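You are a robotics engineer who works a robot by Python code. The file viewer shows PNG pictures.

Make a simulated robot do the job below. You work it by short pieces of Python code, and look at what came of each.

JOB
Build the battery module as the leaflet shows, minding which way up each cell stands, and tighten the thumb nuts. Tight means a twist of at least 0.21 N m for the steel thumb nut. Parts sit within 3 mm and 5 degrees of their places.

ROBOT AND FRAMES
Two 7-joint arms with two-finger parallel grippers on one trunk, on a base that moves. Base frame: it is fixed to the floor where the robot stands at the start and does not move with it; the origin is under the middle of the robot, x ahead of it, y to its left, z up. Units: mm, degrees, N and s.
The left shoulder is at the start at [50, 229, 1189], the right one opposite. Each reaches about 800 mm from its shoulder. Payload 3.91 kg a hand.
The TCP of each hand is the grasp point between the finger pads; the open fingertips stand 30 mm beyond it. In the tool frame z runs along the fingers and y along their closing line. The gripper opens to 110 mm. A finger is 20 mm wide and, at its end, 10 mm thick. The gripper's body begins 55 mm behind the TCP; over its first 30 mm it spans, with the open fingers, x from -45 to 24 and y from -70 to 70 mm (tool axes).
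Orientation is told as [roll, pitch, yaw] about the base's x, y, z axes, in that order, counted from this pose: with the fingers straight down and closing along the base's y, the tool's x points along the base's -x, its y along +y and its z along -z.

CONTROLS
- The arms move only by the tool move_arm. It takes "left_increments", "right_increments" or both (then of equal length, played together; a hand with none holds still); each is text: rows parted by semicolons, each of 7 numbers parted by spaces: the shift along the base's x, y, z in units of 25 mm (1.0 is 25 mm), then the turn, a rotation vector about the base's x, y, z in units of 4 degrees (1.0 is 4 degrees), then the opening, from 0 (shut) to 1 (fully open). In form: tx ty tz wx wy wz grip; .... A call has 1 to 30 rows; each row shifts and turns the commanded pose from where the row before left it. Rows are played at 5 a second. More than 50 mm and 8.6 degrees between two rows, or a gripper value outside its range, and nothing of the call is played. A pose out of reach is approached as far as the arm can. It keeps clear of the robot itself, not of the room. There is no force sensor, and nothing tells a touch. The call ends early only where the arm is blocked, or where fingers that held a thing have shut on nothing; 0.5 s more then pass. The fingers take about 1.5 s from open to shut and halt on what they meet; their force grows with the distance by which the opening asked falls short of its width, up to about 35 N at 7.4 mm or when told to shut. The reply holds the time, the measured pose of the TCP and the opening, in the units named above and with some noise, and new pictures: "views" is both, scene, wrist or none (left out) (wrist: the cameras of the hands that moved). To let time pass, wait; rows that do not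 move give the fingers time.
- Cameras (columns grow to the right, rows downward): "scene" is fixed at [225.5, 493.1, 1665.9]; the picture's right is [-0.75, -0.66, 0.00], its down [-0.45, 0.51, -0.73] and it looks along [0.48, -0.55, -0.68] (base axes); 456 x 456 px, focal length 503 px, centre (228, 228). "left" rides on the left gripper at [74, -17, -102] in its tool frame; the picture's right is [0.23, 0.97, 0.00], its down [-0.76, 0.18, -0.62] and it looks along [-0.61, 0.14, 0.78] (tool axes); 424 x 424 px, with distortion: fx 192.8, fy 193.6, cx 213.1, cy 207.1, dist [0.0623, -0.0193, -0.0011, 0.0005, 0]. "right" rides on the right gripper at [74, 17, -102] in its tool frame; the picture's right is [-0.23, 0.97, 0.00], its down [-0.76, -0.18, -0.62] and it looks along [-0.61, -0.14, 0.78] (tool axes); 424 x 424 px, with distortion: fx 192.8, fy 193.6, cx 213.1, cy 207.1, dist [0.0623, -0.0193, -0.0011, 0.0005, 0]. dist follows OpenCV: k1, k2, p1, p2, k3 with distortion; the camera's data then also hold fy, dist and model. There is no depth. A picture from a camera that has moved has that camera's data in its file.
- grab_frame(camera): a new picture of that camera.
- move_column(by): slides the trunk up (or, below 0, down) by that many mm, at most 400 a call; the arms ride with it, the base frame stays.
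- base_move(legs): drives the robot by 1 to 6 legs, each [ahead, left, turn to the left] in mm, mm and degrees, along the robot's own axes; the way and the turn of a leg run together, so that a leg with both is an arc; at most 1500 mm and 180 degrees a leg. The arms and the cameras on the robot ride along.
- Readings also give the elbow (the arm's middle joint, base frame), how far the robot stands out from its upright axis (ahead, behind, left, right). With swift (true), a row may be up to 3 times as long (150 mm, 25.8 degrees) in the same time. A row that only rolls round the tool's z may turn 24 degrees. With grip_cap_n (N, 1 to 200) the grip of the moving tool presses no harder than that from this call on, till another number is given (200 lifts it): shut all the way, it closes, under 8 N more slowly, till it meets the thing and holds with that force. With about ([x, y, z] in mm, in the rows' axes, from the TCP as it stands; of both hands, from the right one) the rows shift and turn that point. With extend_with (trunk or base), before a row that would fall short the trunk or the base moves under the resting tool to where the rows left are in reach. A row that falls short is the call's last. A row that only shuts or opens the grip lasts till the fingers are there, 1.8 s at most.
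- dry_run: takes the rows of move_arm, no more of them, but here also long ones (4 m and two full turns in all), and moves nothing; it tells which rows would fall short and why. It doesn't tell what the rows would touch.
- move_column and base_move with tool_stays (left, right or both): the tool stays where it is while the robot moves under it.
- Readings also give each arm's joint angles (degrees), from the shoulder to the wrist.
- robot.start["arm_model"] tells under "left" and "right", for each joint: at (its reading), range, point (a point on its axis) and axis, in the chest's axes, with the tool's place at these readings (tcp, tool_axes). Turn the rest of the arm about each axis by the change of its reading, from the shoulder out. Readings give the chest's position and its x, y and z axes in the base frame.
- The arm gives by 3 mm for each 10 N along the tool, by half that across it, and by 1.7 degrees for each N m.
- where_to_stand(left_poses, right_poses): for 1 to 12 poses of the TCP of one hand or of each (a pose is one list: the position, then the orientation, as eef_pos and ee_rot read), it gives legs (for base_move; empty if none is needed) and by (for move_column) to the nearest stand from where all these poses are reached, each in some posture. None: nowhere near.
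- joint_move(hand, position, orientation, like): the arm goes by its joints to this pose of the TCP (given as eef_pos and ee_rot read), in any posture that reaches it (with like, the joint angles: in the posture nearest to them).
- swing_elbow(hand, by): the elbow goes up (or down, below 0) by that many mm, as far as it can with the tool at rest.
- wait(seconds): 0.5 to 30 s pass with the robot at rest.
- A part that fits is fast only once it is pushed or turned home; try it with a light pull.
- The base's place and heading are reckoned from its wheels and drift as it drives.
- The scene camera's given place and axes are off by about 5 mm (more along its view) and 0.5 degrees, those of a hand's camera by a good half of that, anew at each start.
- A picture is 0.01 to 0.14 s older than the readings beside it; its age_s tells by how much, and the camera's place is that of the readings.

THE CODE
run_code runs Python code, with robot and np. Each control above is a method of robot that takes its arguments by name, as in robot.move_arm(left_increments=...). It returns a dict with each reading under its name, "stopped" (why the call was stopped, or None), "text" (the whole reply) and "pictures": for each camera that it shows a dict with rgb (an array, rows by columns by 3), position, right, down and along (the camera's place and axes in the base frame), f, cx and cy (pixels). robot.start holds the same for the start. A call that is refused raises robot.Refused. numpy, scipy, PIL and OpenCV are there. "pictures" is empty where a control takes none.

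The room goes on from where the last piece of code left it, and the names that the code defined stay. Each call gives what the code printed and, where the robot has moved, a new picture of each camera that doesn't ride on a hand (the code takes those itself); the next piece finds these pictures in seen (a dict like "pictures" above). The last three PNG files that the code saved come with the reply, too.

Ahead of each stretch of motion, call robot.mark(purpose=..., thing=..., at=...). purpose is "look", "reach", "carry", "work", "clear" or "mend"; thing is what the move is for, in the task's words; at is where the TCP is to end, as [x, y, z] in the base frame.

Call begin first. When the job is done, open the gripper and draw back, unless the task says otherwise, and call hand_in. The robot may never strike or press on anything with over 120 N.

Request:
begin()

```text
The code runs in /workdir/runs/start0.
t: 0.0
left_eef_pos: [308.3, 171.5, 1203.4]
left_ee_rot: [0.0, -0.1, 0.1]
left_opening: 110.0
left_joint angles: [119.7, 48.7, -80.2, 121.2, 124.6, -105.6, 79.3]
left_elbow: [240.2, 448.9, 1298.7]
right_eef_pos: [400.3, -120.1, 1210.7]
right_ee_rot: [0.0, 0.0, 0.0]
right_opening: 109.9
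right_joint angles: [105.0, 31.7, -69.2, 100.3, -70.6, 115.0, -104.6]
right_elbow: [314.2, -377.0, 1268.2]
trunk travel left (down, up): [-409.0, 94.0]
robot x, y, heading: [1.5, 0.7, -0.3]
stands out: [444.0, 295.0, 512.0, 444.0]
chest position: [0.6, -0.1, 1190.6]
chest axes: [[1.0, 0.0, 0.0], [0.0, 1.0, 0.0], [0.0, 0.0, 1.0]]
at 0 s; pictures: scene
```

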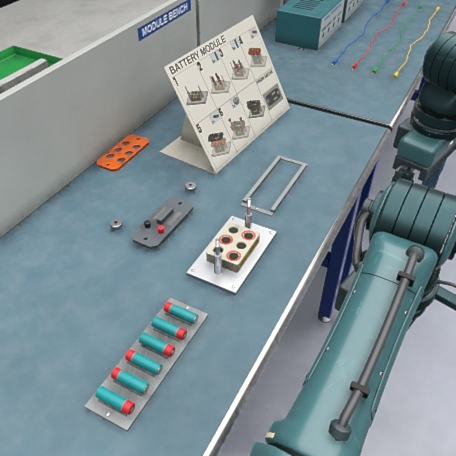

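```python
from PIL import Image
import cv2, json
print(robot.start.keys())
for k,v in robot.start.items():
    if k not in ('pictures','text'): print(k, v)
def up(rgb,name,s=2,box=None):
    im=Image.fromarray(np.asarray(rgb).astype(np.uint8))
    if box: im=im.crop(box)
    im=im.resize((int(im.width*s),int(im.height*s)),Image.LANCZOS); im.save(name)
P={}
for c in ('scene','left','right'):
    r=robot.grab_frame(camera=c)
    p=r['pictures'][c]; P[c]=p
    print({k:v for k,v in p.items() if k!='rgb'})
    up(p['rgb'],c+'.png',2.4)
```

```text
dict_keys(['stopped', 'text', 't', 'left_eef_pos', 'left_ee_rot', 'left_opening', 'left_joint angles', 'left_elbow', 'right_eef_pos', 'right_ee_rot', 'right_opening', 'right_joint angles', 'right_elbow', 'trunk travel left (down, up)', 'robot x, y, heading', 'stands out', 'chest position', 'chest axes', 'pictures', 'arm_model'])
stopped None
t 0.0
left_eef_pos [308.3, 171.5, 1203.4]
left_ee_rot [0.0, -0.1, 0.1]
left_opening 110.0
left_joint angles [119.7, 48.7, -80.2, 121.2, 124.6, -105.6, 79.3]
left_elbow [240.2, 448.9, 1298.7]
right_eef_pos [400.3, -120.1, 1210.7]
right_ee_rot [0.0, 0.0, 0.0]
right_opening 109.9
right_joint angles [105.0, 31.7, -69.2, 100.3, -70.6, 115.0, -104.6]
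right_elbow [314.2, -377.0, 1268.2]
trunk travel left (down, up) [-409.0, 94.0]
robot x, y, heading [1.5, 0.7, -0.3]
stands out [444.0, 295.0, 512.0, 444.0]
chest position [0.6, -0.1, 1190.6]
chest axes [[1.0, 0.0, 0.0], [0.0, 1.0, 0.0], [0.0, 0.0, 1.0]]
arm_model {'left': {'at': [119.72, 48.66, -80.18, 121.24, 124.62, -105.64, 79.33], 'range': [[-66.0, 170.0], [-23.0, 147.0], [-147.0, 147.0], [2.0, 144.0], [-164.0, 164.0], [-115.0, 115.0], [-172.0, 172.0]], 'point': [[50.0, 164.6, 0.0], [50.0, 229.0, 0.0], [103.3, 298.8, 30.5], [239.0, 448.7, 111.8], [271.8, 364.0, 148.7], [308.4, 171.1, 203.9], [308.4, 171.0, 148.9]], 'axis': [[0.0, -1.0, 0.0], [-0.4958, 0.0, 0.8685], [-0.5737, -0.7508, -0.3275], [0.5997, -0.1126, -0.7923], [-0.1795, 0.9459, -0.2703], [-0.9825, -0.1864, 0.0], [-0.0001, 0.0007, 1.0]], 'slides': [False, False, False, False, False, False, False], 'tcp': [308.5, 170.9, 13.9], 'tool_axes': [[-1.0, -0.0013, -0.0001], [-0.0013, 1.0, -0.0007], [0.0001, -0.0007, -1.0]]}, 'right': {'at': [105.03, 31.72, -69.22, 100.29, -70.57, 115.01, -104.63], 'range': [[-66.0, 170.0], [-23.0, 147.0], [-147.0, 147.0], [2.0, 144.0], [-164.0, 164.0], [-115.0, 115.0], [-172.0, 172.0]], 'point': [[50.0, -164.6, 0.0], [50.0, -229.0, 0.0], [126.4, -277.9, 20.5], [312.3, -376.1, 77.8], [351.9, -299.5, 124.4], [398.8, -120.7, 210.8], [398.8, -120.6, 155.8]], 'axis': [[0.0, -1.0, 0.0], [0.2593, 0.0, -0.9658], [0.8215, -0.5258, 0.2206], [-0.4226, -0.3018, 0.8546], [0.2298, 0.8764, 0.4232], [-0.9673, 0.2535, 0.0004], [-0.0003, 0.0006, -1.0]], 'slides': [False, False, False, False, False, False, False], 'tcp': [398.8, -120.6, 20.8], 'tool_axes': [[-1.0, 0.0009, 0.0003], [0.0009, 1.0, 0.0006], [-0.0003, 0.0006, -1.0]]}}
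{'position': array([ 225.5,  493.1, 1665.9]), 'right': array([-0.7489, -0.6627,  0.    ]), 'down': array([-0.4523,  0.5111, -0.7309]), 'along': array([ 0.4844, -0.5473, -0.6825]), 'f': 502.7, 'cx': 228.0, 'cy': 228.0, 'age_s': 0.089}
{'position': array([ 234.9,  153.8, 1306.4]), 'right': array([-2.279e-01,  9.736e-01, -7.000e-04]), 'down': array([0.7616, 0.1787, 0.6229]), 'along': array([ 0.6066,  0.1414, -0.7823]), 'f': 192.8, 'cx': 213.1, 'cy': 207.1, 'fy': 193.6, 'dist': array([ 0.0623, -0.0193, -0.0011,  0.0005,  0.    ]), 'model': 'radial', 'age_s': 0.068}
{'position': array([ 327.2, -103.5, 1311.8]), 'right': array([2.273e-01, 9.738e-01, 9.000e-04]), 'down': array([ 0.7618, -0.1784,  0.6228]), 'along': array([ 0.6066, -0.1409, -0.7824]), 'f': 192.8, 'cx': 213.1, 'cy': 207.1, 'fy': 193.6, 'dist': array([ 0.0623, -0.0193, -0.0011,  0.0005,  0.    ]), 'model': 'radial', 'age_s': 0.081}
at 0 s; pictures: scene.png, left.png, right.png
```

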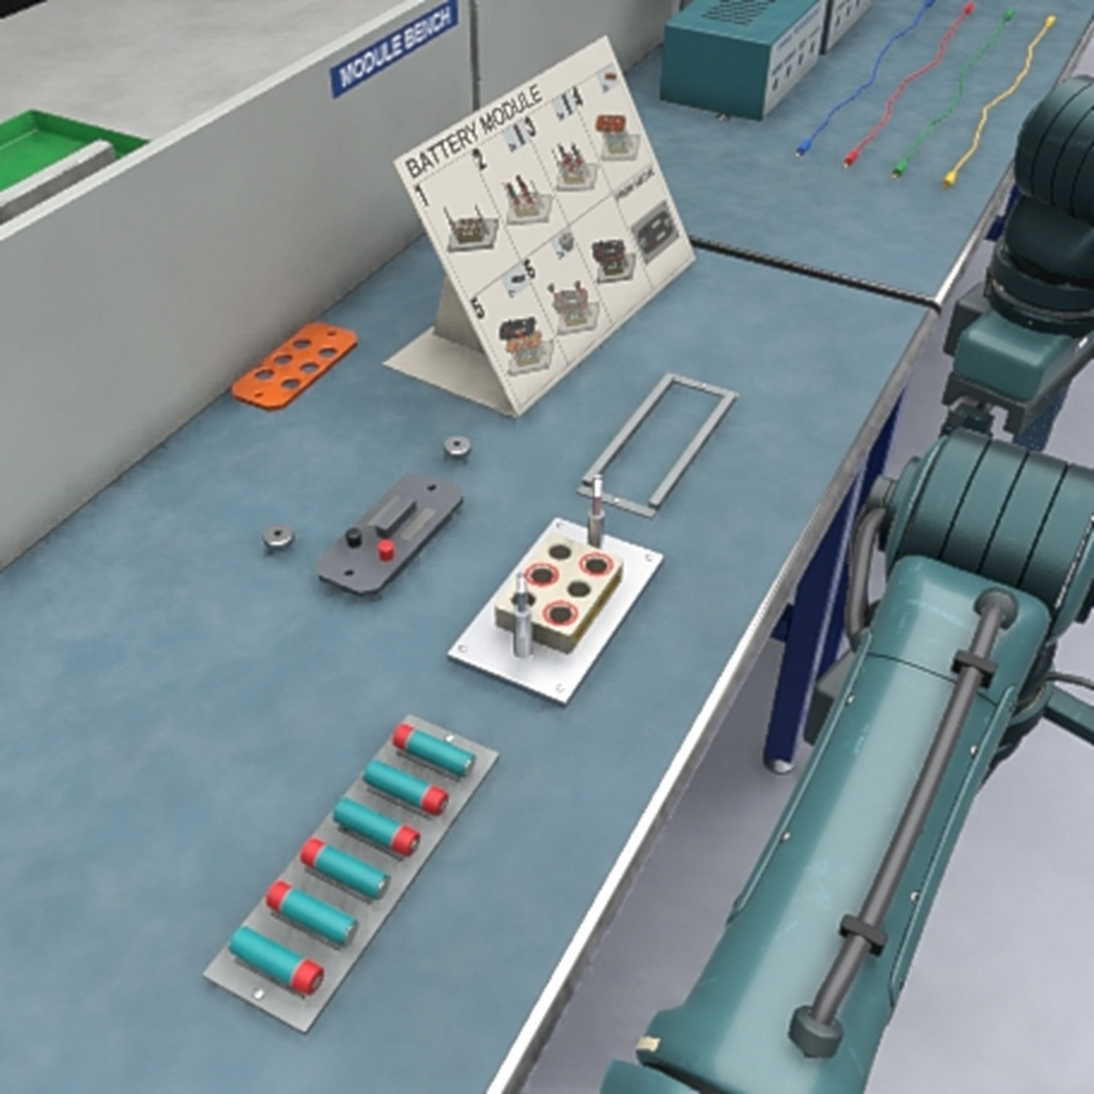

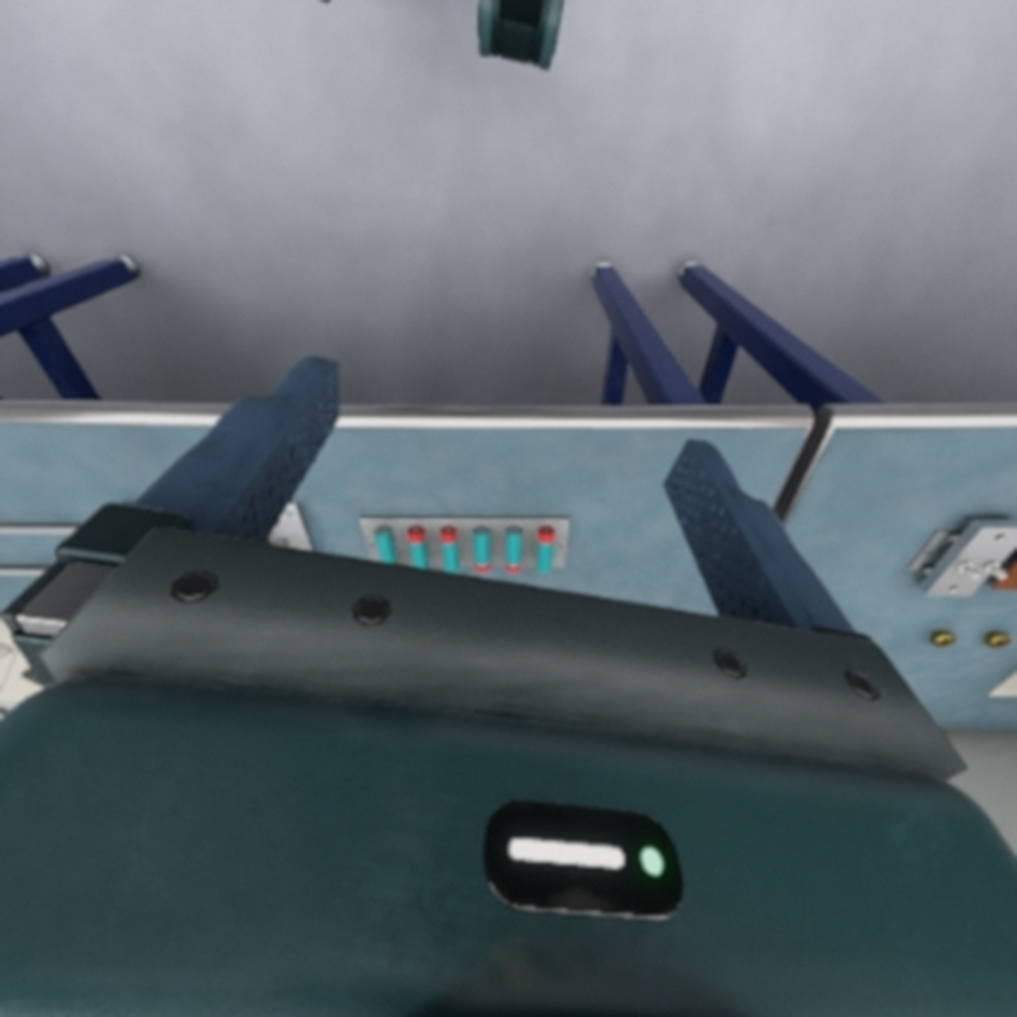

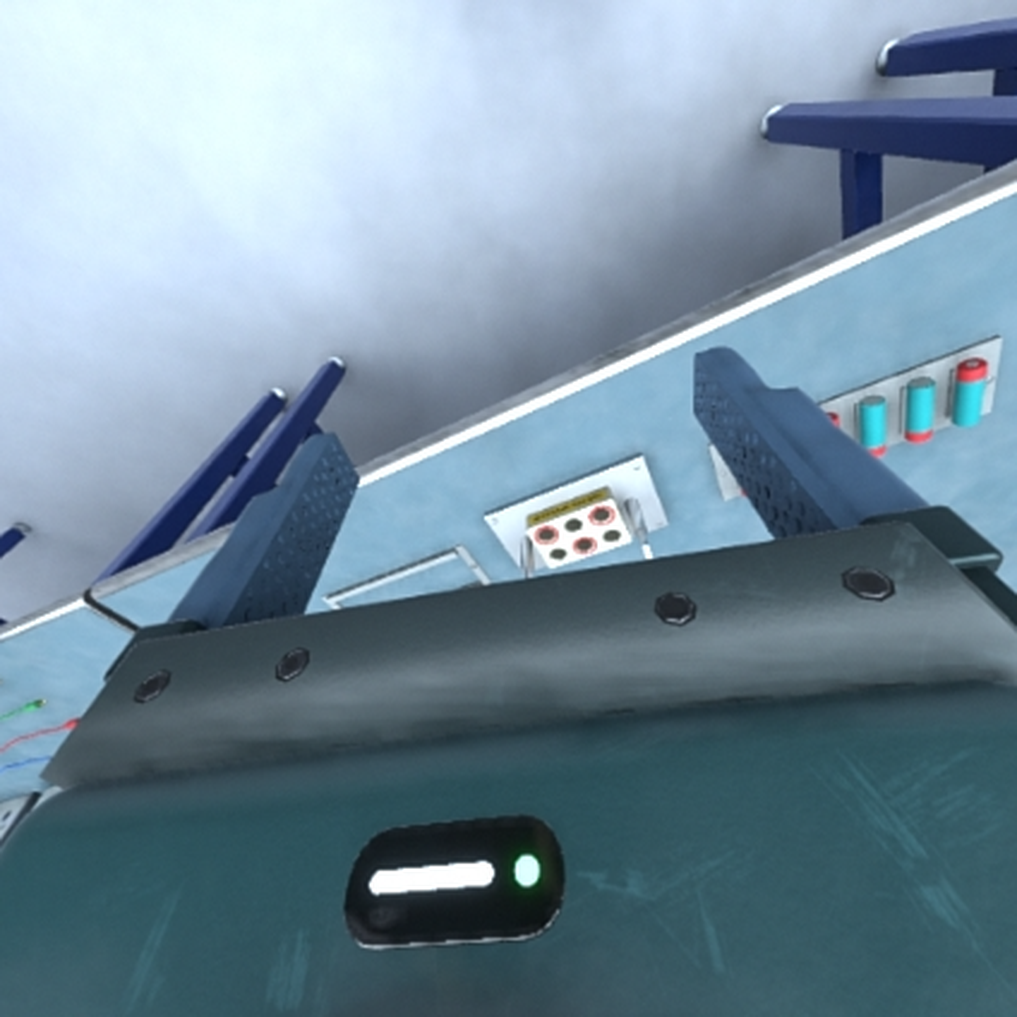

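```python
def avg(c,n=8):
    fr=[]
    for i in range(n):
        p=robot.grab_frame(camera=c)['pictures'][c]; fr.append(p['rgb'].astype(float))
    p=dict(p); p['rgb']=np.mean(fr,0); p['sd']=np.std(fr,0).mean()
    return p
S0=avg('scene',16); L0=avg('left',8); R0=avg('right',8)
print(S0['sd'],L0['sd'],R0['sd'])
src=np.float32([[393,161],[607,36],[695,259],[517,415]])/2.4-0.3
dst=np.float32([[0,0],[1400,0],[1400,1000],[0,1000]])
H=cv2.getPerspectiveTransform(src,dst)
w=cv2.warpPerspective(S0['rgb'].astype(np.float32),H,(1400,1000),flags=cv2.INTER_LANCZOS4)
Image.fromarray(np.clip(w,0,255).astype(np.uint8)).save('leaf.png')
up(S0['rgb'],'parts.png',6,(85,120,320,310))
```

```text
0.7361879344137566 5.988001727732577 3.83814189586226
at 0 s; pictures: leaf.png, parts.png
```

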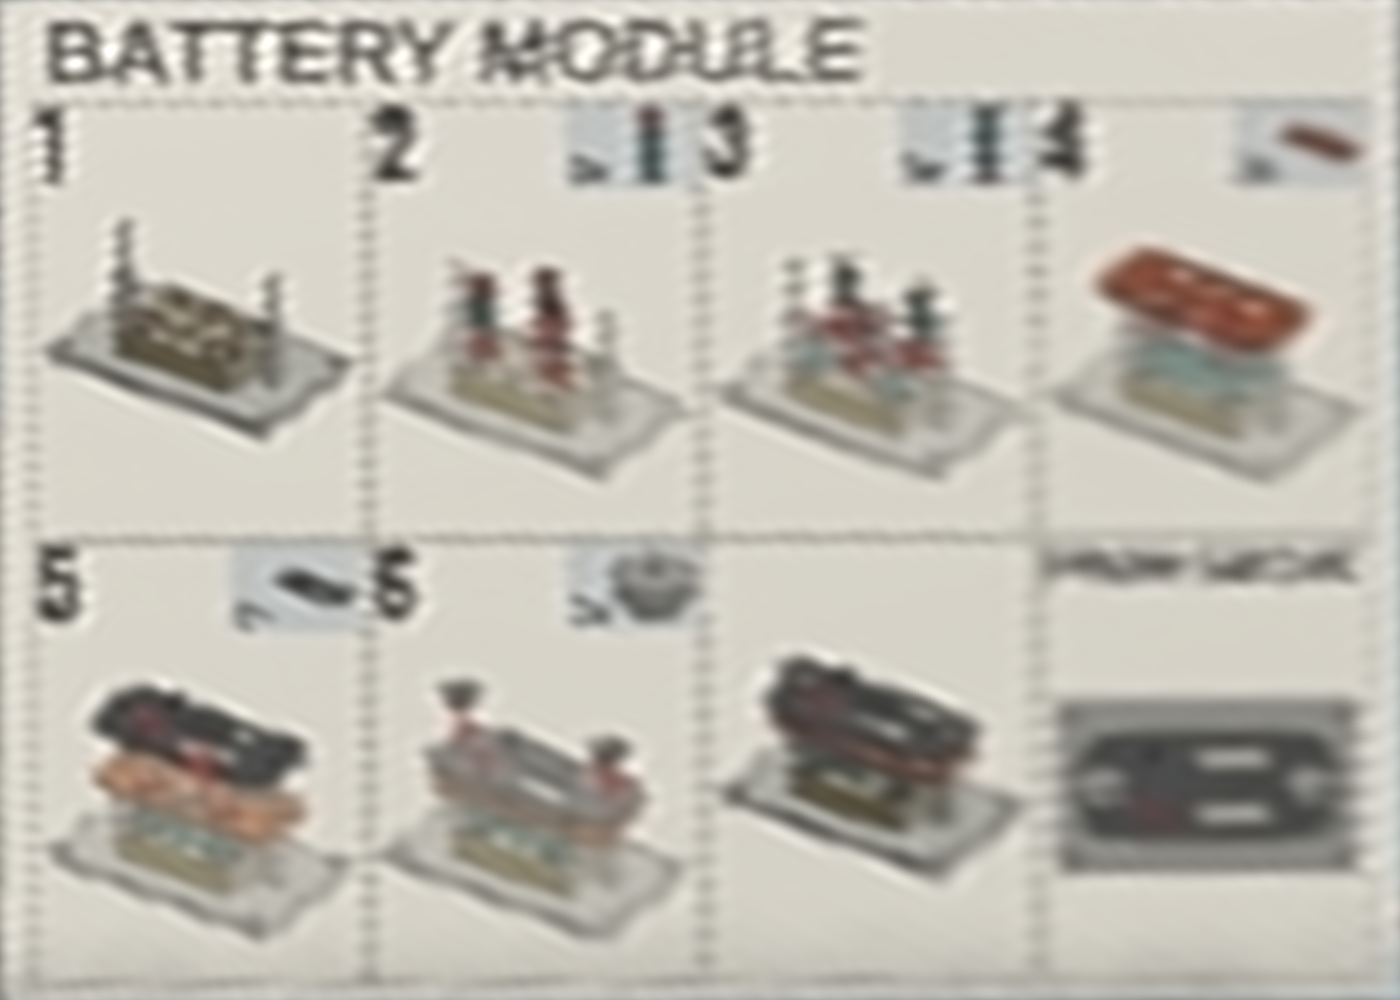

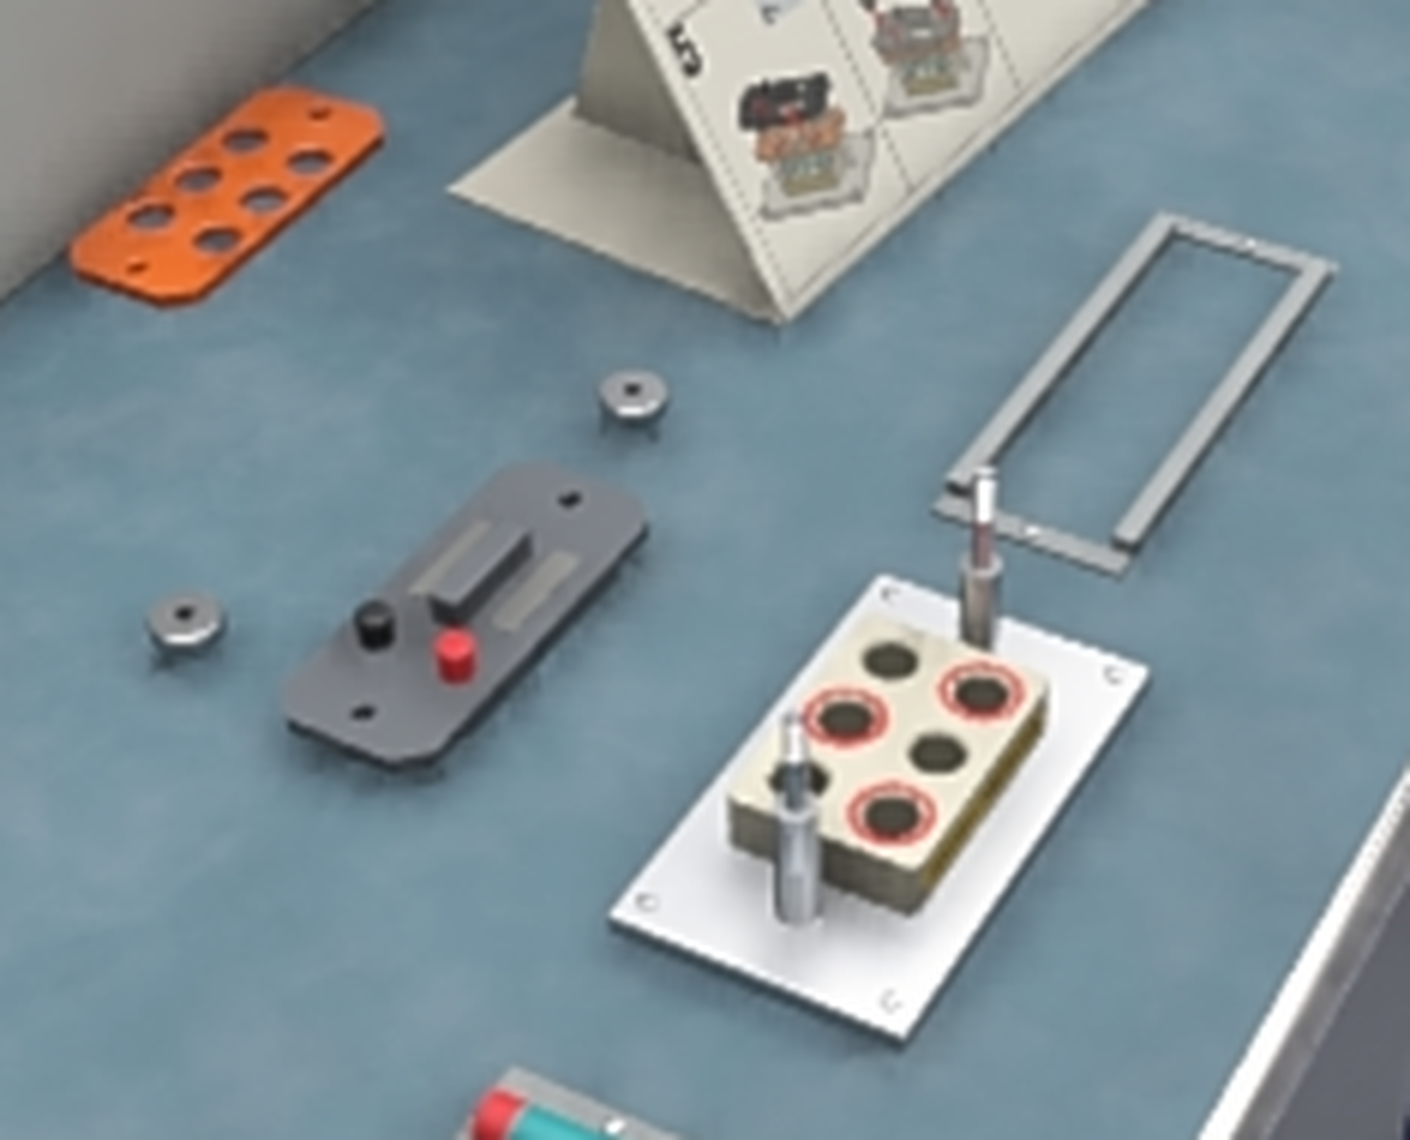

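```python
from PIL import ImageDraw
from scipy.spatial.transform import Rotation as Rot
from scipy.optimize import least_squares
def camK(p):
    return np.array([[p['f'],0,p['cx']],[0,p.get('fy',p['f']),p['cy']],[0,0,1.]]), np.array(p.get('dist',np.zeros(5)),float)
def camR(p):
    M=np.array([p['right'],p['down'],p['along']],float).T
    u,s,vt=np.linalg.svd(M); return u@vt
def ray(p,uv):
    K,d=camK(p); n=cv2.undistortPoints(np.array([[uv]],float),K,d)[0,0]
    v=camR(p)@np.array([n[0],n[1],1.]); return np.array(p['position'],float), v/np.linalg.norm(v)
def proj(p,X):
    K,d=camK(p); X=np.atleast_2d(np.array(X,float)); Y=(X-p['position'])@camR(p)
    return cv2.projectPoints(Y,np.zeros(3),np.zeros(3),K,d)[0][:,0,:]
def onz(p,uv,z):
    o,v=ray(p,uv); return o+v*(z-o[2])/v[2]
def tri(obs):
    A=np.zeros((3,3));b=np.zeros(3);rs=[ray(p,uv) for p,uv in obs]
    for o,v in rs:
        M=np.eye(3)-np.outer(v,v);A+=M;b+=M@o
    X=np.linalg.solve(A,b)
    return X,[float(np.linalg.norm(np.cross(X-o,v))) for o,v in rs]
def zoom(p,name,box,s=8,pts=None,grid=10,lines=None):
    # pixel centres at integer coords
    im=Image.fromarray(np.clip(p['rgb'],0,255).astype(np.uint8)).crop(box)
    im=im.resize((int(im.width*s),int(im.height*s)),Image.BICUBIC); d=ImageDraw.Draw(im)
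    f=lambda u,v:((u-box[0]+.5)*s,(v-box[1]+.5)*s)
    if grid:
        for u in range(-(-box[0]//grid)*grid,box[2],grid):
            x,_=f(u,0); d.line([x,0,x,8],fill=(255,255,0)); d.text((x+2,8),str(u),fill=(255,255,0))
            for v in range(-(-box[1]//grid)*grid,box[3],grid):
                x,y=f(u,v); d.ellipse([x-1,y-1,x+1,y+1],fill=(255,255,0))
        for v in range(-(-box[1]//grid)*grid,box[3],grid):
            _,y=f(0,v); d.line([0,y,8,y],fill=(255,255,0)); d.text((10,y-5),str(v),fill=(255,255,0))
    if pts is not None:
        for u,v in pts:
            x,y=f(u,v); d.ellipse([x-1.5,y-1.5,x+1.5,y+1.5],fill=(255,0,255))
    if lines is not None:
        for l in lines: d.line([f(u,v) for u,v in l],fill=(255,0,255),width=1)
    im.save(name)
np.set_printoptions(precision=2,suppress=True)
zoom(S0,'a.png',(180,190,290,300),10)
zoom(R0,'b.png',(190,175,290,250),12)
zoom(S0,'c.png',(75,290,215,440),8)
```

```text
at 0 s; pictures: a.png, b.png, c.png
```

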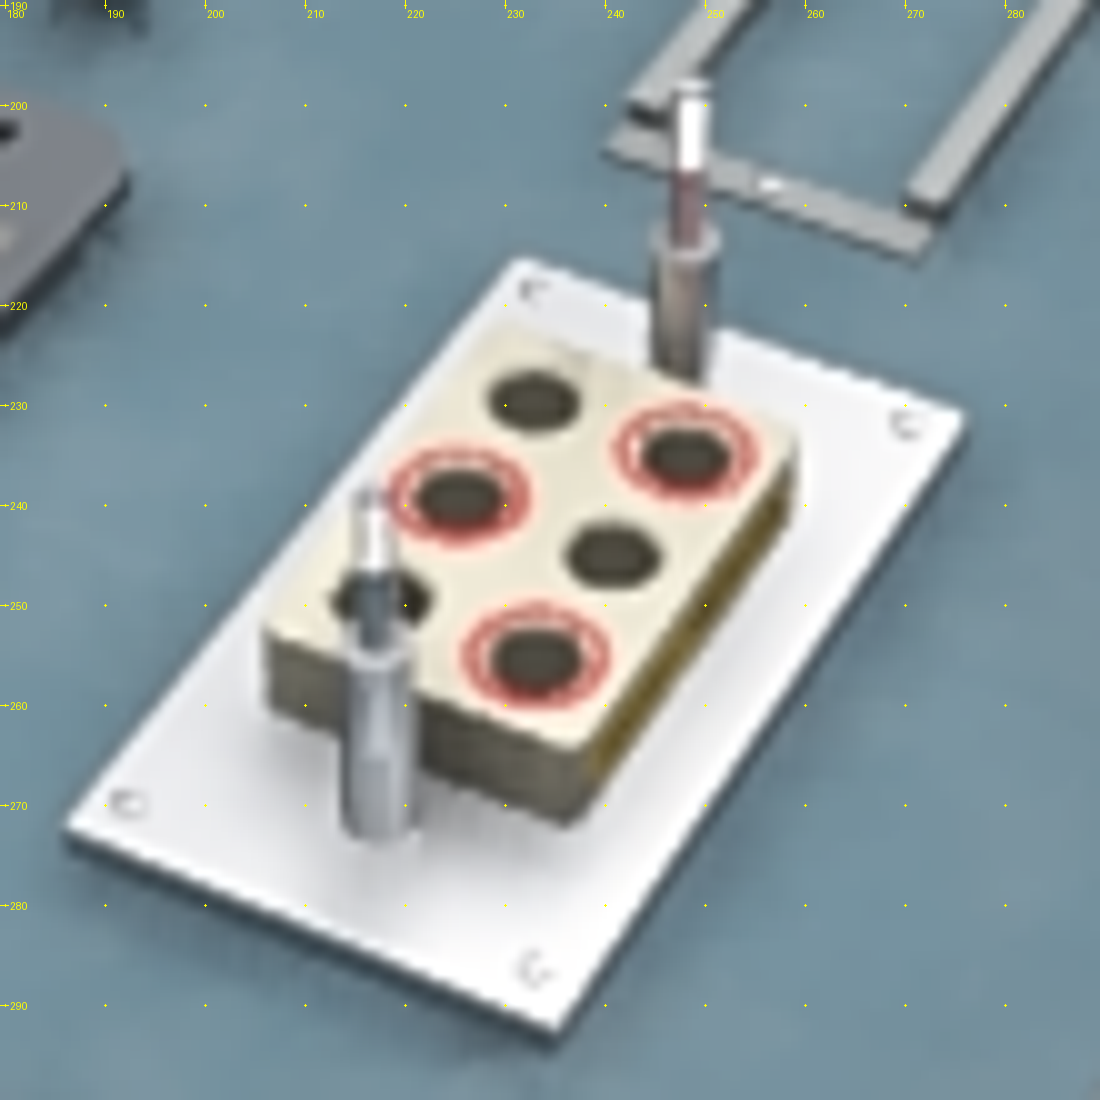

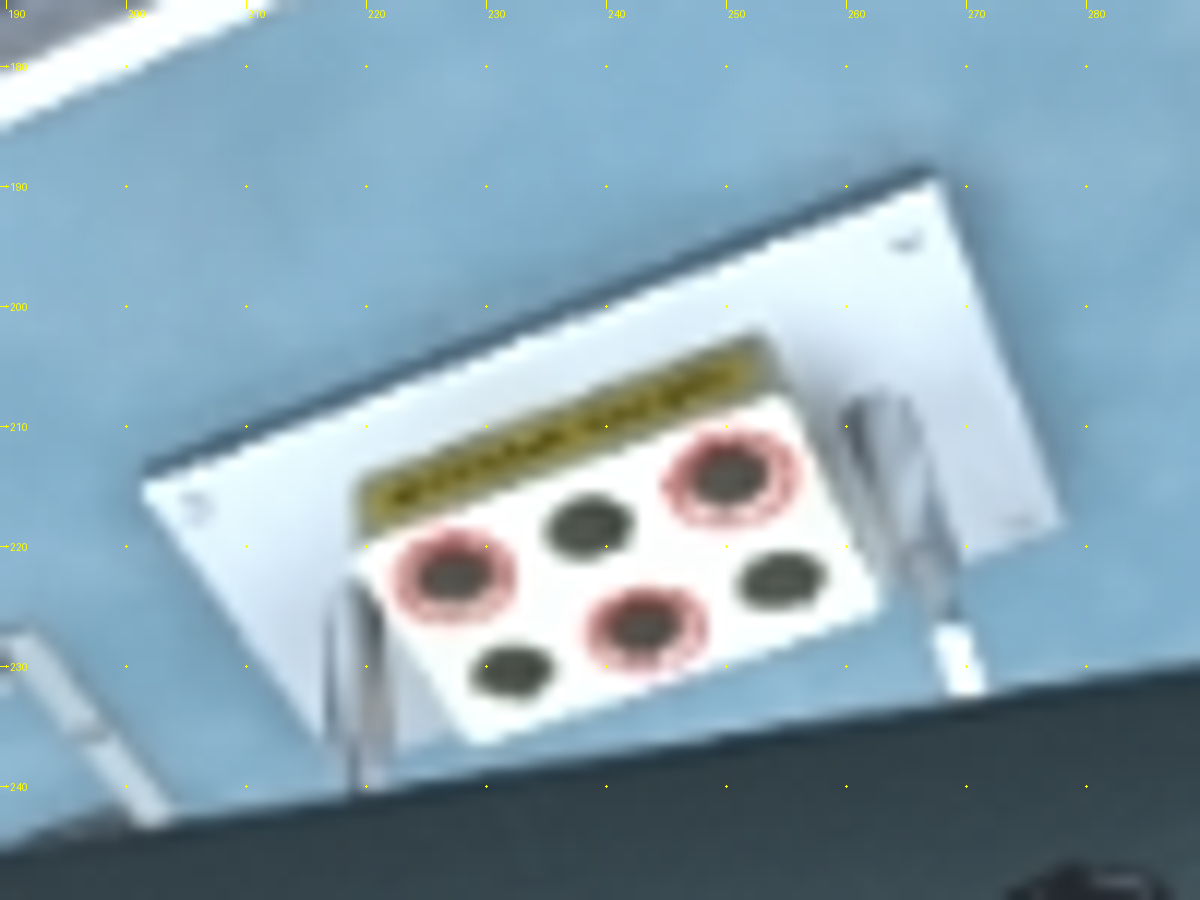

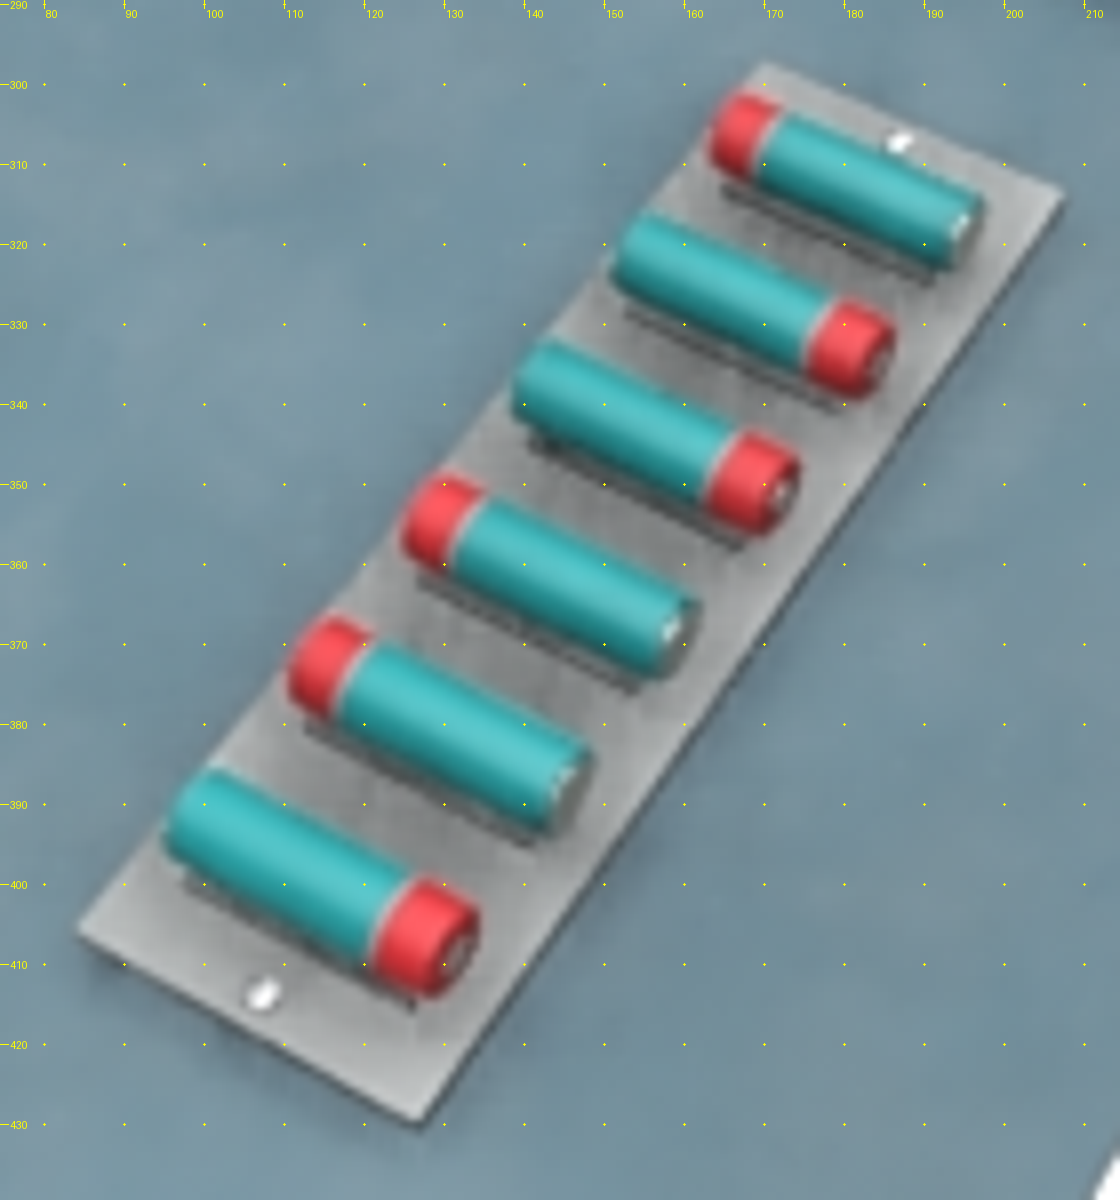

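```python
hS={'FL':(233.2,255.5),'FM':(240.8,245.1),'FR':(248.1,235.2),'BL':(217.7,249.4),'BM':(225.5,239.3),'BR':(233,229.7)}
hR={'FL':(250.4,213.9),'FM':(238.6,218.3),'FR':(227.3,222.4),'BL':(254.6,222.7),'BM':(243.2,226.6),'BR':(232.2,230.4)}
for k in hS: print(k,*tri([(S0,hS[k]),(R0,hR[k])]))
for a,b in [((235.2,292.8),(267.8,189.3)),((276.2,230.8),(201,214.8)),((185.8,272),(278.3,218.2))]: print(*tri([(S0,a),(R0,b)]))
zoom(L0,'a.png',(110,195,250,255),9)
zoom(R0,'b.png',(290,130,424,220),9)
zoom(S0,'c.png',(90,125,210,255),9)
```

```text
FL [717.18 -80.55 876.55] [1.8032409078836296, 1.8032409078834515]
FM [ 726.92 -117.06  875.35] [1.2592652420286248, 1.2592652420285488]
FR [ 736.43 -153.54  874.06] [0.8450902348280772, 0.8450902348281499]
BL [755.07 -71.94 876.76] [1.5311960469801968, 1.5311960469801293]
BM [ 764.6  -108.18  875.47] [1.236362453289079, 1.2363624532891841]
BR [ 774.23 -144.62  874.02] [0.7704305223177732, 0.7704305223175886]
[659.51 -21.2  850.83] [1.6696739001419947, 1.6696739001419807]
[ 714.56 -233.62  843.43] [1.9705806945666233, 1.9705806945663047]
[778.97   5.23 849.54] [1.4823455469776594, 1.4823455469775704]
at 0 s; pictures: a.png, b.png, c.png
```

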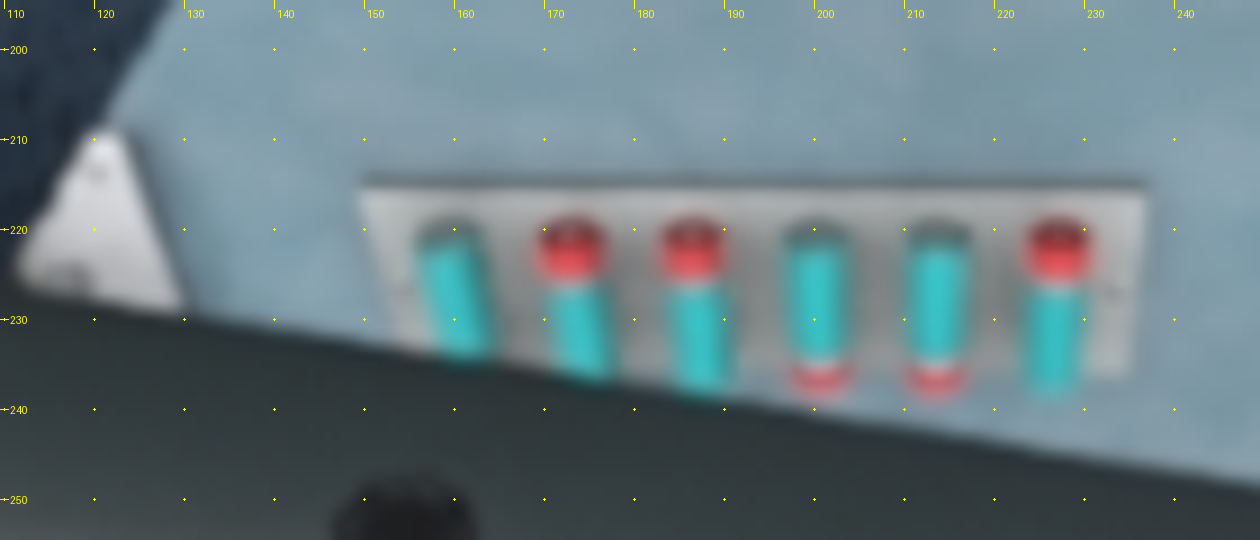

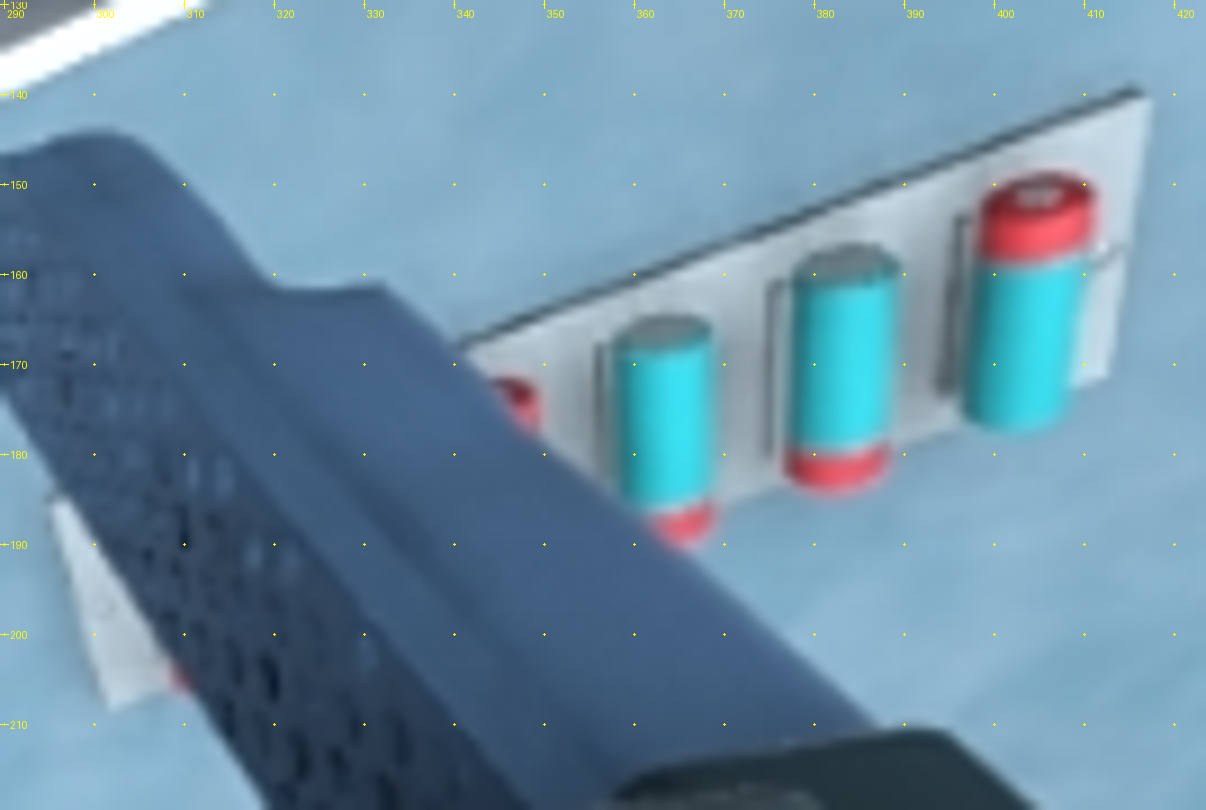

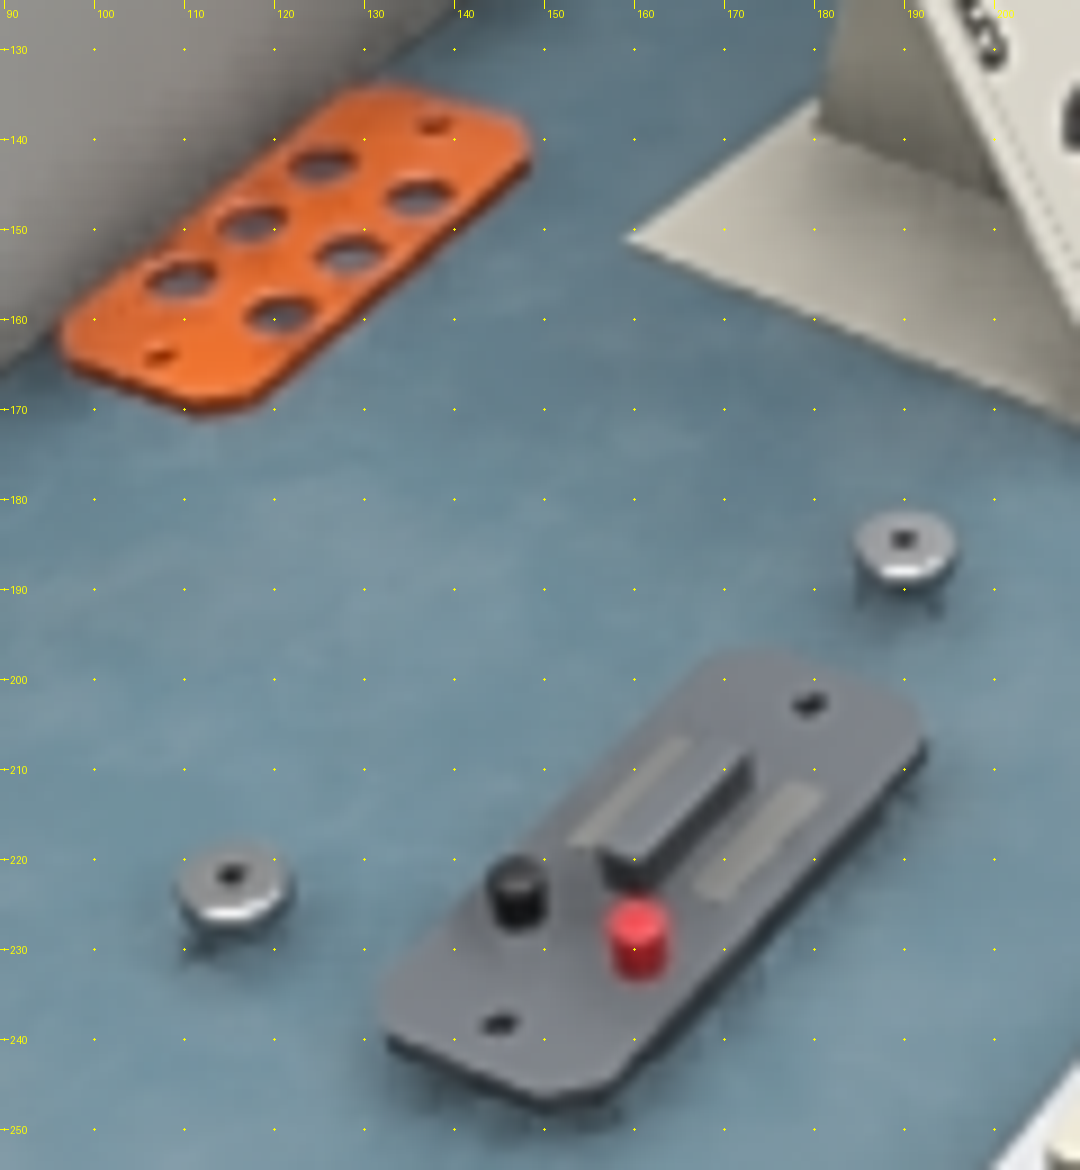

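```python
print('tray near-left',*tri([(S0,(126.7,430)),(R0,(417.3,140.3)),(L0,(237,215.6))]))
print('tray near-left SL',*tri([(S0,(126.7,430)),(L0,(237,215.6))]))
print('tray near-left RL',*tri([(R0,(417.3,140.3)),(L0,(237,215.6))]))
print('tray far-left',*tri([(S0,(84,405.7)),(R0,(412.6,171.2)),(L0,(235,236.2))]))
print('tray near-right',*tri([(S0,(207.6,313.6)),(R0,(295,185.3)),(L0,(149.3,215.3))]))
print('tray far-right',*tri([(S0,(169.8,297)),(R0,(301.7,208.3))]))
print('plate near-left',*tri([(S0,(235.2,292.8)),(R0,(267.8,189.3)),(L0,(122.5,208.3))]))
print('plate near-left RL',*tri([(R0,(267.8,189.3)),(L0,(122.5,208.3))]))
print('cell6 end',*tri([(S0,(131.6,409)),(R0,(404.8,151.2)),(L0,(227.2,220.5))]))
print('cell5 end',*tri([(S0,(145.6,388.5)),(R0,(383.6,159)),(L0,(213.8,220.5))]))
print('cell4 end',*tri([(S0,(159,369.3)),(R0,(363.3,166.6)),(L0,(200.3,220.5))]))
zt=843
for n,uv,z in [('orL',(107.4,164.2),zt+6),('orR',(137.8,138.4),zt+6),('lidL',(145,238.3),zt+18),('lidR',(179.5,202.8),zt+18),('nutL',(115.3,222),zt+18),('nutR',(190,184.6),zt+18),
   ('leaf BL',(215.4,173),zt),('leaf BR',(289.5,108),zt),('leaf back',(159,151),zt),('edge1',(214,455),zt),('edge2',(391,129),zt),('wall1',(0,237),zt),('wall2',(96,161),zt),
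   ('fr1',(239.5,204.3),zt),('fr2',(271,215.5),zt),('fr3',(307.5,164),zt),('fr4',(279,155),zt),('postL',(217.3,270.5),zt+6)]:
    print(n,onz(S0,uv,z))
```

```text
tray near-left [603.5  318.22 850.34] [1.1691116731336983, 1.8297900981686137, 1.7215687897104701]
tray near-left SL [606.36 318.03 847.25] [0.521960372385599, 0.5219603723856862]
tray near-left RL [599.41 314.58 855.43] [0.737294587869041, 0.7372945878690013]
tray far-left [691.33 339.05 851.07] [1.2996603815648295, 3.047742674121115, 2.6578458908666236]
tray near-right [667.12  52.55 847.62] [2.458880385566277, 2.9244312327679824, 2.696932742803977]
tray far-right [755.65  75.41 847.67] [1.6296303899153843, 1.6296303899152178]
plate near-left [658.14 -23.58 850.64] [3.529193872050984, 2.597800487550681, 4.961188127795183]
plate near-left RL [648.24 -23.52 860.7 ] [1.8477328559838184, 1.84773285598378]
cell6 end [619.97 291.06 861.34] [1.6246542452680528, 2.751084881574824, 2.4763657536917063]
cell5 end [630.06 250.29 861.29] [1.9949700092884284, 2.9637150701033472, 2.1331545334259427]
cell4 end [640.32 209.15 861.08] [2.06972150651704, 2.7731480177257564, 1.811265199242384]
orL [1224.84 -134.69  849.  ]
orR [1260.07 -275.42  849.  ]
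lidL [916.48  -0.18 861.  ]
lidR [ 947.46 -141.26  861.  ]
nutL [1011.16    9.45  861.  ]
nutR [ 979.25 -210.4   861.  ]
leaf BL [ 980.26 -308.1   843.  ]
leaf BR [1036.58 -722.42  843.  ]
leaf back [1172.3  -278.04  843.  ]
edge1 [470.12 250.85 843.  ]
edge2 [ 730.69 -825.33  843.  ]
wall1 [1190.79  212.    843.  ]
wall2 [1268.12 -127.77  843.  ]
fr1 [ 845.9  -251.77  843.  ]
fr2 [ 760.09 -270.84  843.  ]
fr3 [ 816.77 -508.16  843.  ]
fr4 [ 902.38 -490.32  843.  ]
postL [732.66 -44.72 849.  ]
at 0 s; pictures: none, as the robot has not moved
```

```python
TH=np.radians(13.7); U=np.array([np.cos(TH),np.sin(TH),0]); V=np.array([-np.sin(TH),np.cos(TH),0]); Z=np.array([0,0,1.])
RT=np.array([U,V,Z]).T
def T(u,v,z): return RT@np.array([u,v,z],float)
def toT(X): return np.asarray(X)@RT
def onu(p,uv,u):
    o,v=ray(p,uv); return o+v*(u-o@U)/(v@U)
print('wheel',onz(L0,(216,26),60),onz(L0,(200,22),60),onz(L0,(230,28),60))
print('wall top',toT(onu(S0,(0,99),1205)),toT(onu(S0,(170,0),1205)))
print('legs',[toT(onz(L0,uv,0)) for uv in [(251,111),(286,112),(54,110),(15,110)]],[toT(onz(R0,uv,0)) for uv in [(140,150),(116,164),(320,50),(368,24)]],toT(onz(S0,(325,319),0)))
AM=robot.start['arm_model']
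for h in AM:
    pts=np.array(AM[h]['point']); print(h,np.linalg.norm(pts[3]-pts[1]),np.linalg.norm(pts[5]-pts[3]),np.linalg.norm(pts[5]-AM[h]['tcp']))
R0T=np.diag([-1.,1,-1])
def rpy2R(r): return Rot.from_euler('xyz',r,degrees=True).as_matrix()@R0T
def R2rpy(R): return Rot.from_matrix(R@R0T.T).as_euler('xyz',degrees=True)
def fk(h,q,full=False):
    m=AM[h]; R=np.eye(3); t=np.zeros(3); ps=[]
    for i in range(7):
        p=np.array(m['point'][i]); a=np.array(m['axis'][i]); a=a/np.linalg.norm(a)
        ps.append(R@p+t)
        Ri=Rot.from_rotvec(a*np.radians(q[i]-m['at'][i])).as_matrix()
        t=t+R@(p-Ri@p); R=R@Ri
    out=(R@np.array(m['tcp'])+t, R@np.array(m['tool_axes']).T)
    return out+(np.array(ps),) if full else out
for q4 in (2,10,20,30,40,60):
    q=np.array(AM['left']['at']); q[3]=q4; _,_,ps=fk('left',q,True); print(q4,np.linalg.norm(ps[5]-ps[1]))
for pitch in (0,-20,-45,-60):
    try:
        r=robot.where_to_stand(right_poses=[[1235,-200,875,0,pitch,13.7]]); print(pitch,r['text'])
    except Exception as e: print(e)
up(S0['rgb'],'a.png',5,(0,0,230,250))
```

```text
wheel [159.54 148.69  60.  ] [163.72  74.13  60.  ] [151.23 213.73  60.  ]
wall top [1205.   -196.57 1143.76] [1205.   -856.32 1146.57]
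legs [array([556.92, 322.5 ,   0.  ]), array([567.11, 536.8 ,   0.  ]), array([ 553.16, -868.97,    0.  ]), array([  555.22, -1098.55,     0.  ])] [array([ 543.87, -874.39,    0.  ]), array([  549.82, -1099.24,     0.  ]), array([555.83, 307.61,   0.  ]), array([561.6 , 524.26,   0.  ])] [ 566.21 -856.7    -0.  ]
left 310.6257072426556 300.60028276766474 190.00013157890183
right 310.6324838132677 300.666609386543 190.00002631578766
2 610.5195448993602
10 611.0817978264714
20 607.6002160481809
30 599.495706373232
40 586.8300017728716
60 548.2349594869078
0 legs: None
by: None
-20 legs: [[375.0, -300.0, 0.0], [0.0, 0.0, 90.0]]
by: -100.0
-45 legs: [[375.0, -300.0, 0.0], [0.0, 0.0, 90.0]]
by: -200.0
-60 legs: [[375.0, -300.0, 0.0], [0.0, 0.0, 60.0]]
by: -200.0
at 0 s; pictures: scene, a.png
```

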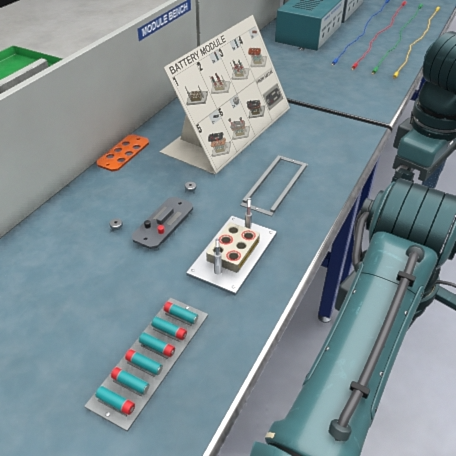

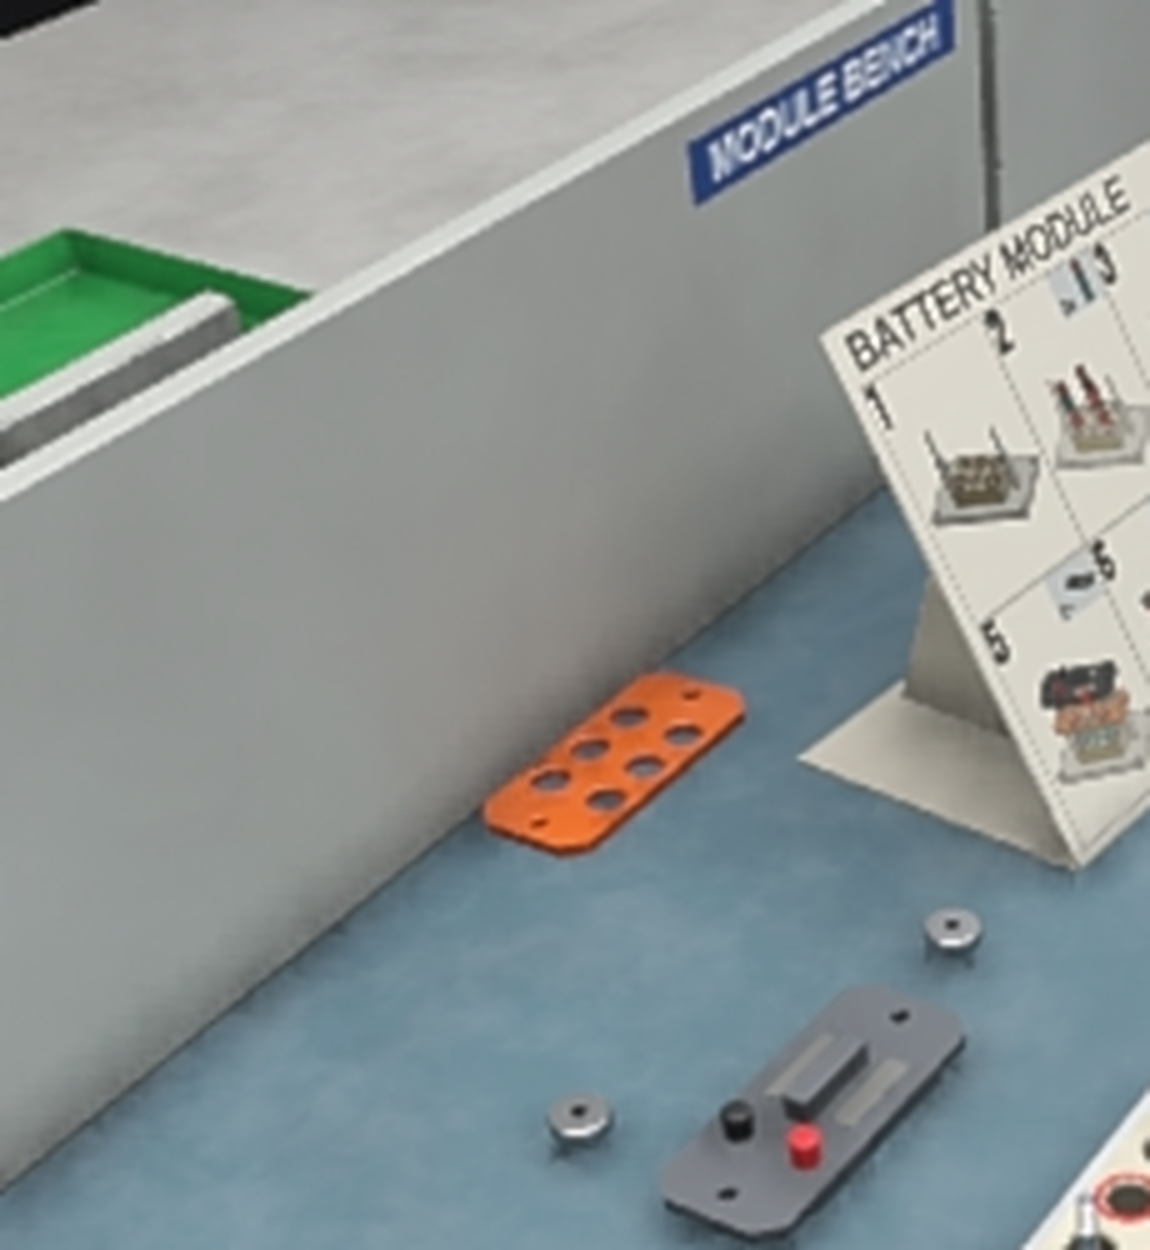

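```python
import time
rs=[robot.grab_frame(camera='left') for i in range(12)]
print(rs[0]['text'])
for r in rs[:6]: print(r.get('left_eef_pos'),r.get('left_ee_rot'),r['pictures']['left']['position'],np.round(r['pictures']['left']['along']*1000,1),r.get('left_joint angles'),r.get('robot x, y, heading'))
zoom(L0,'a.png',(40,135,160,235),9)
zoom(L0,'b.png',(260,170,380,270),9)
zoom(R0,'c.png',(275,130,395,230),9)
```

```text
taken
None None [ 234.9  153.8 1306.4] [ 606.6  141.4 -782.3] None None
None None [ 234.9  153.8 1306.4] [ 606.6  141.4 -782.3] None None
None None [ 234.9  153.8 1306.4] [ 606.6  141.4 -782.3] None None
None None [ 234.9  153.8 1306.4] [ 606.6  141.4 -782.3] None None
None None [ 234.9  153.8 1306.4] [ 606.6  141.4 -782.3] None None
None None [ 234.9  153.8 1306.4] [ 606.6  141.4 -782.3] None None
at 0 s; pictures: a.png, b.png, c.png
```

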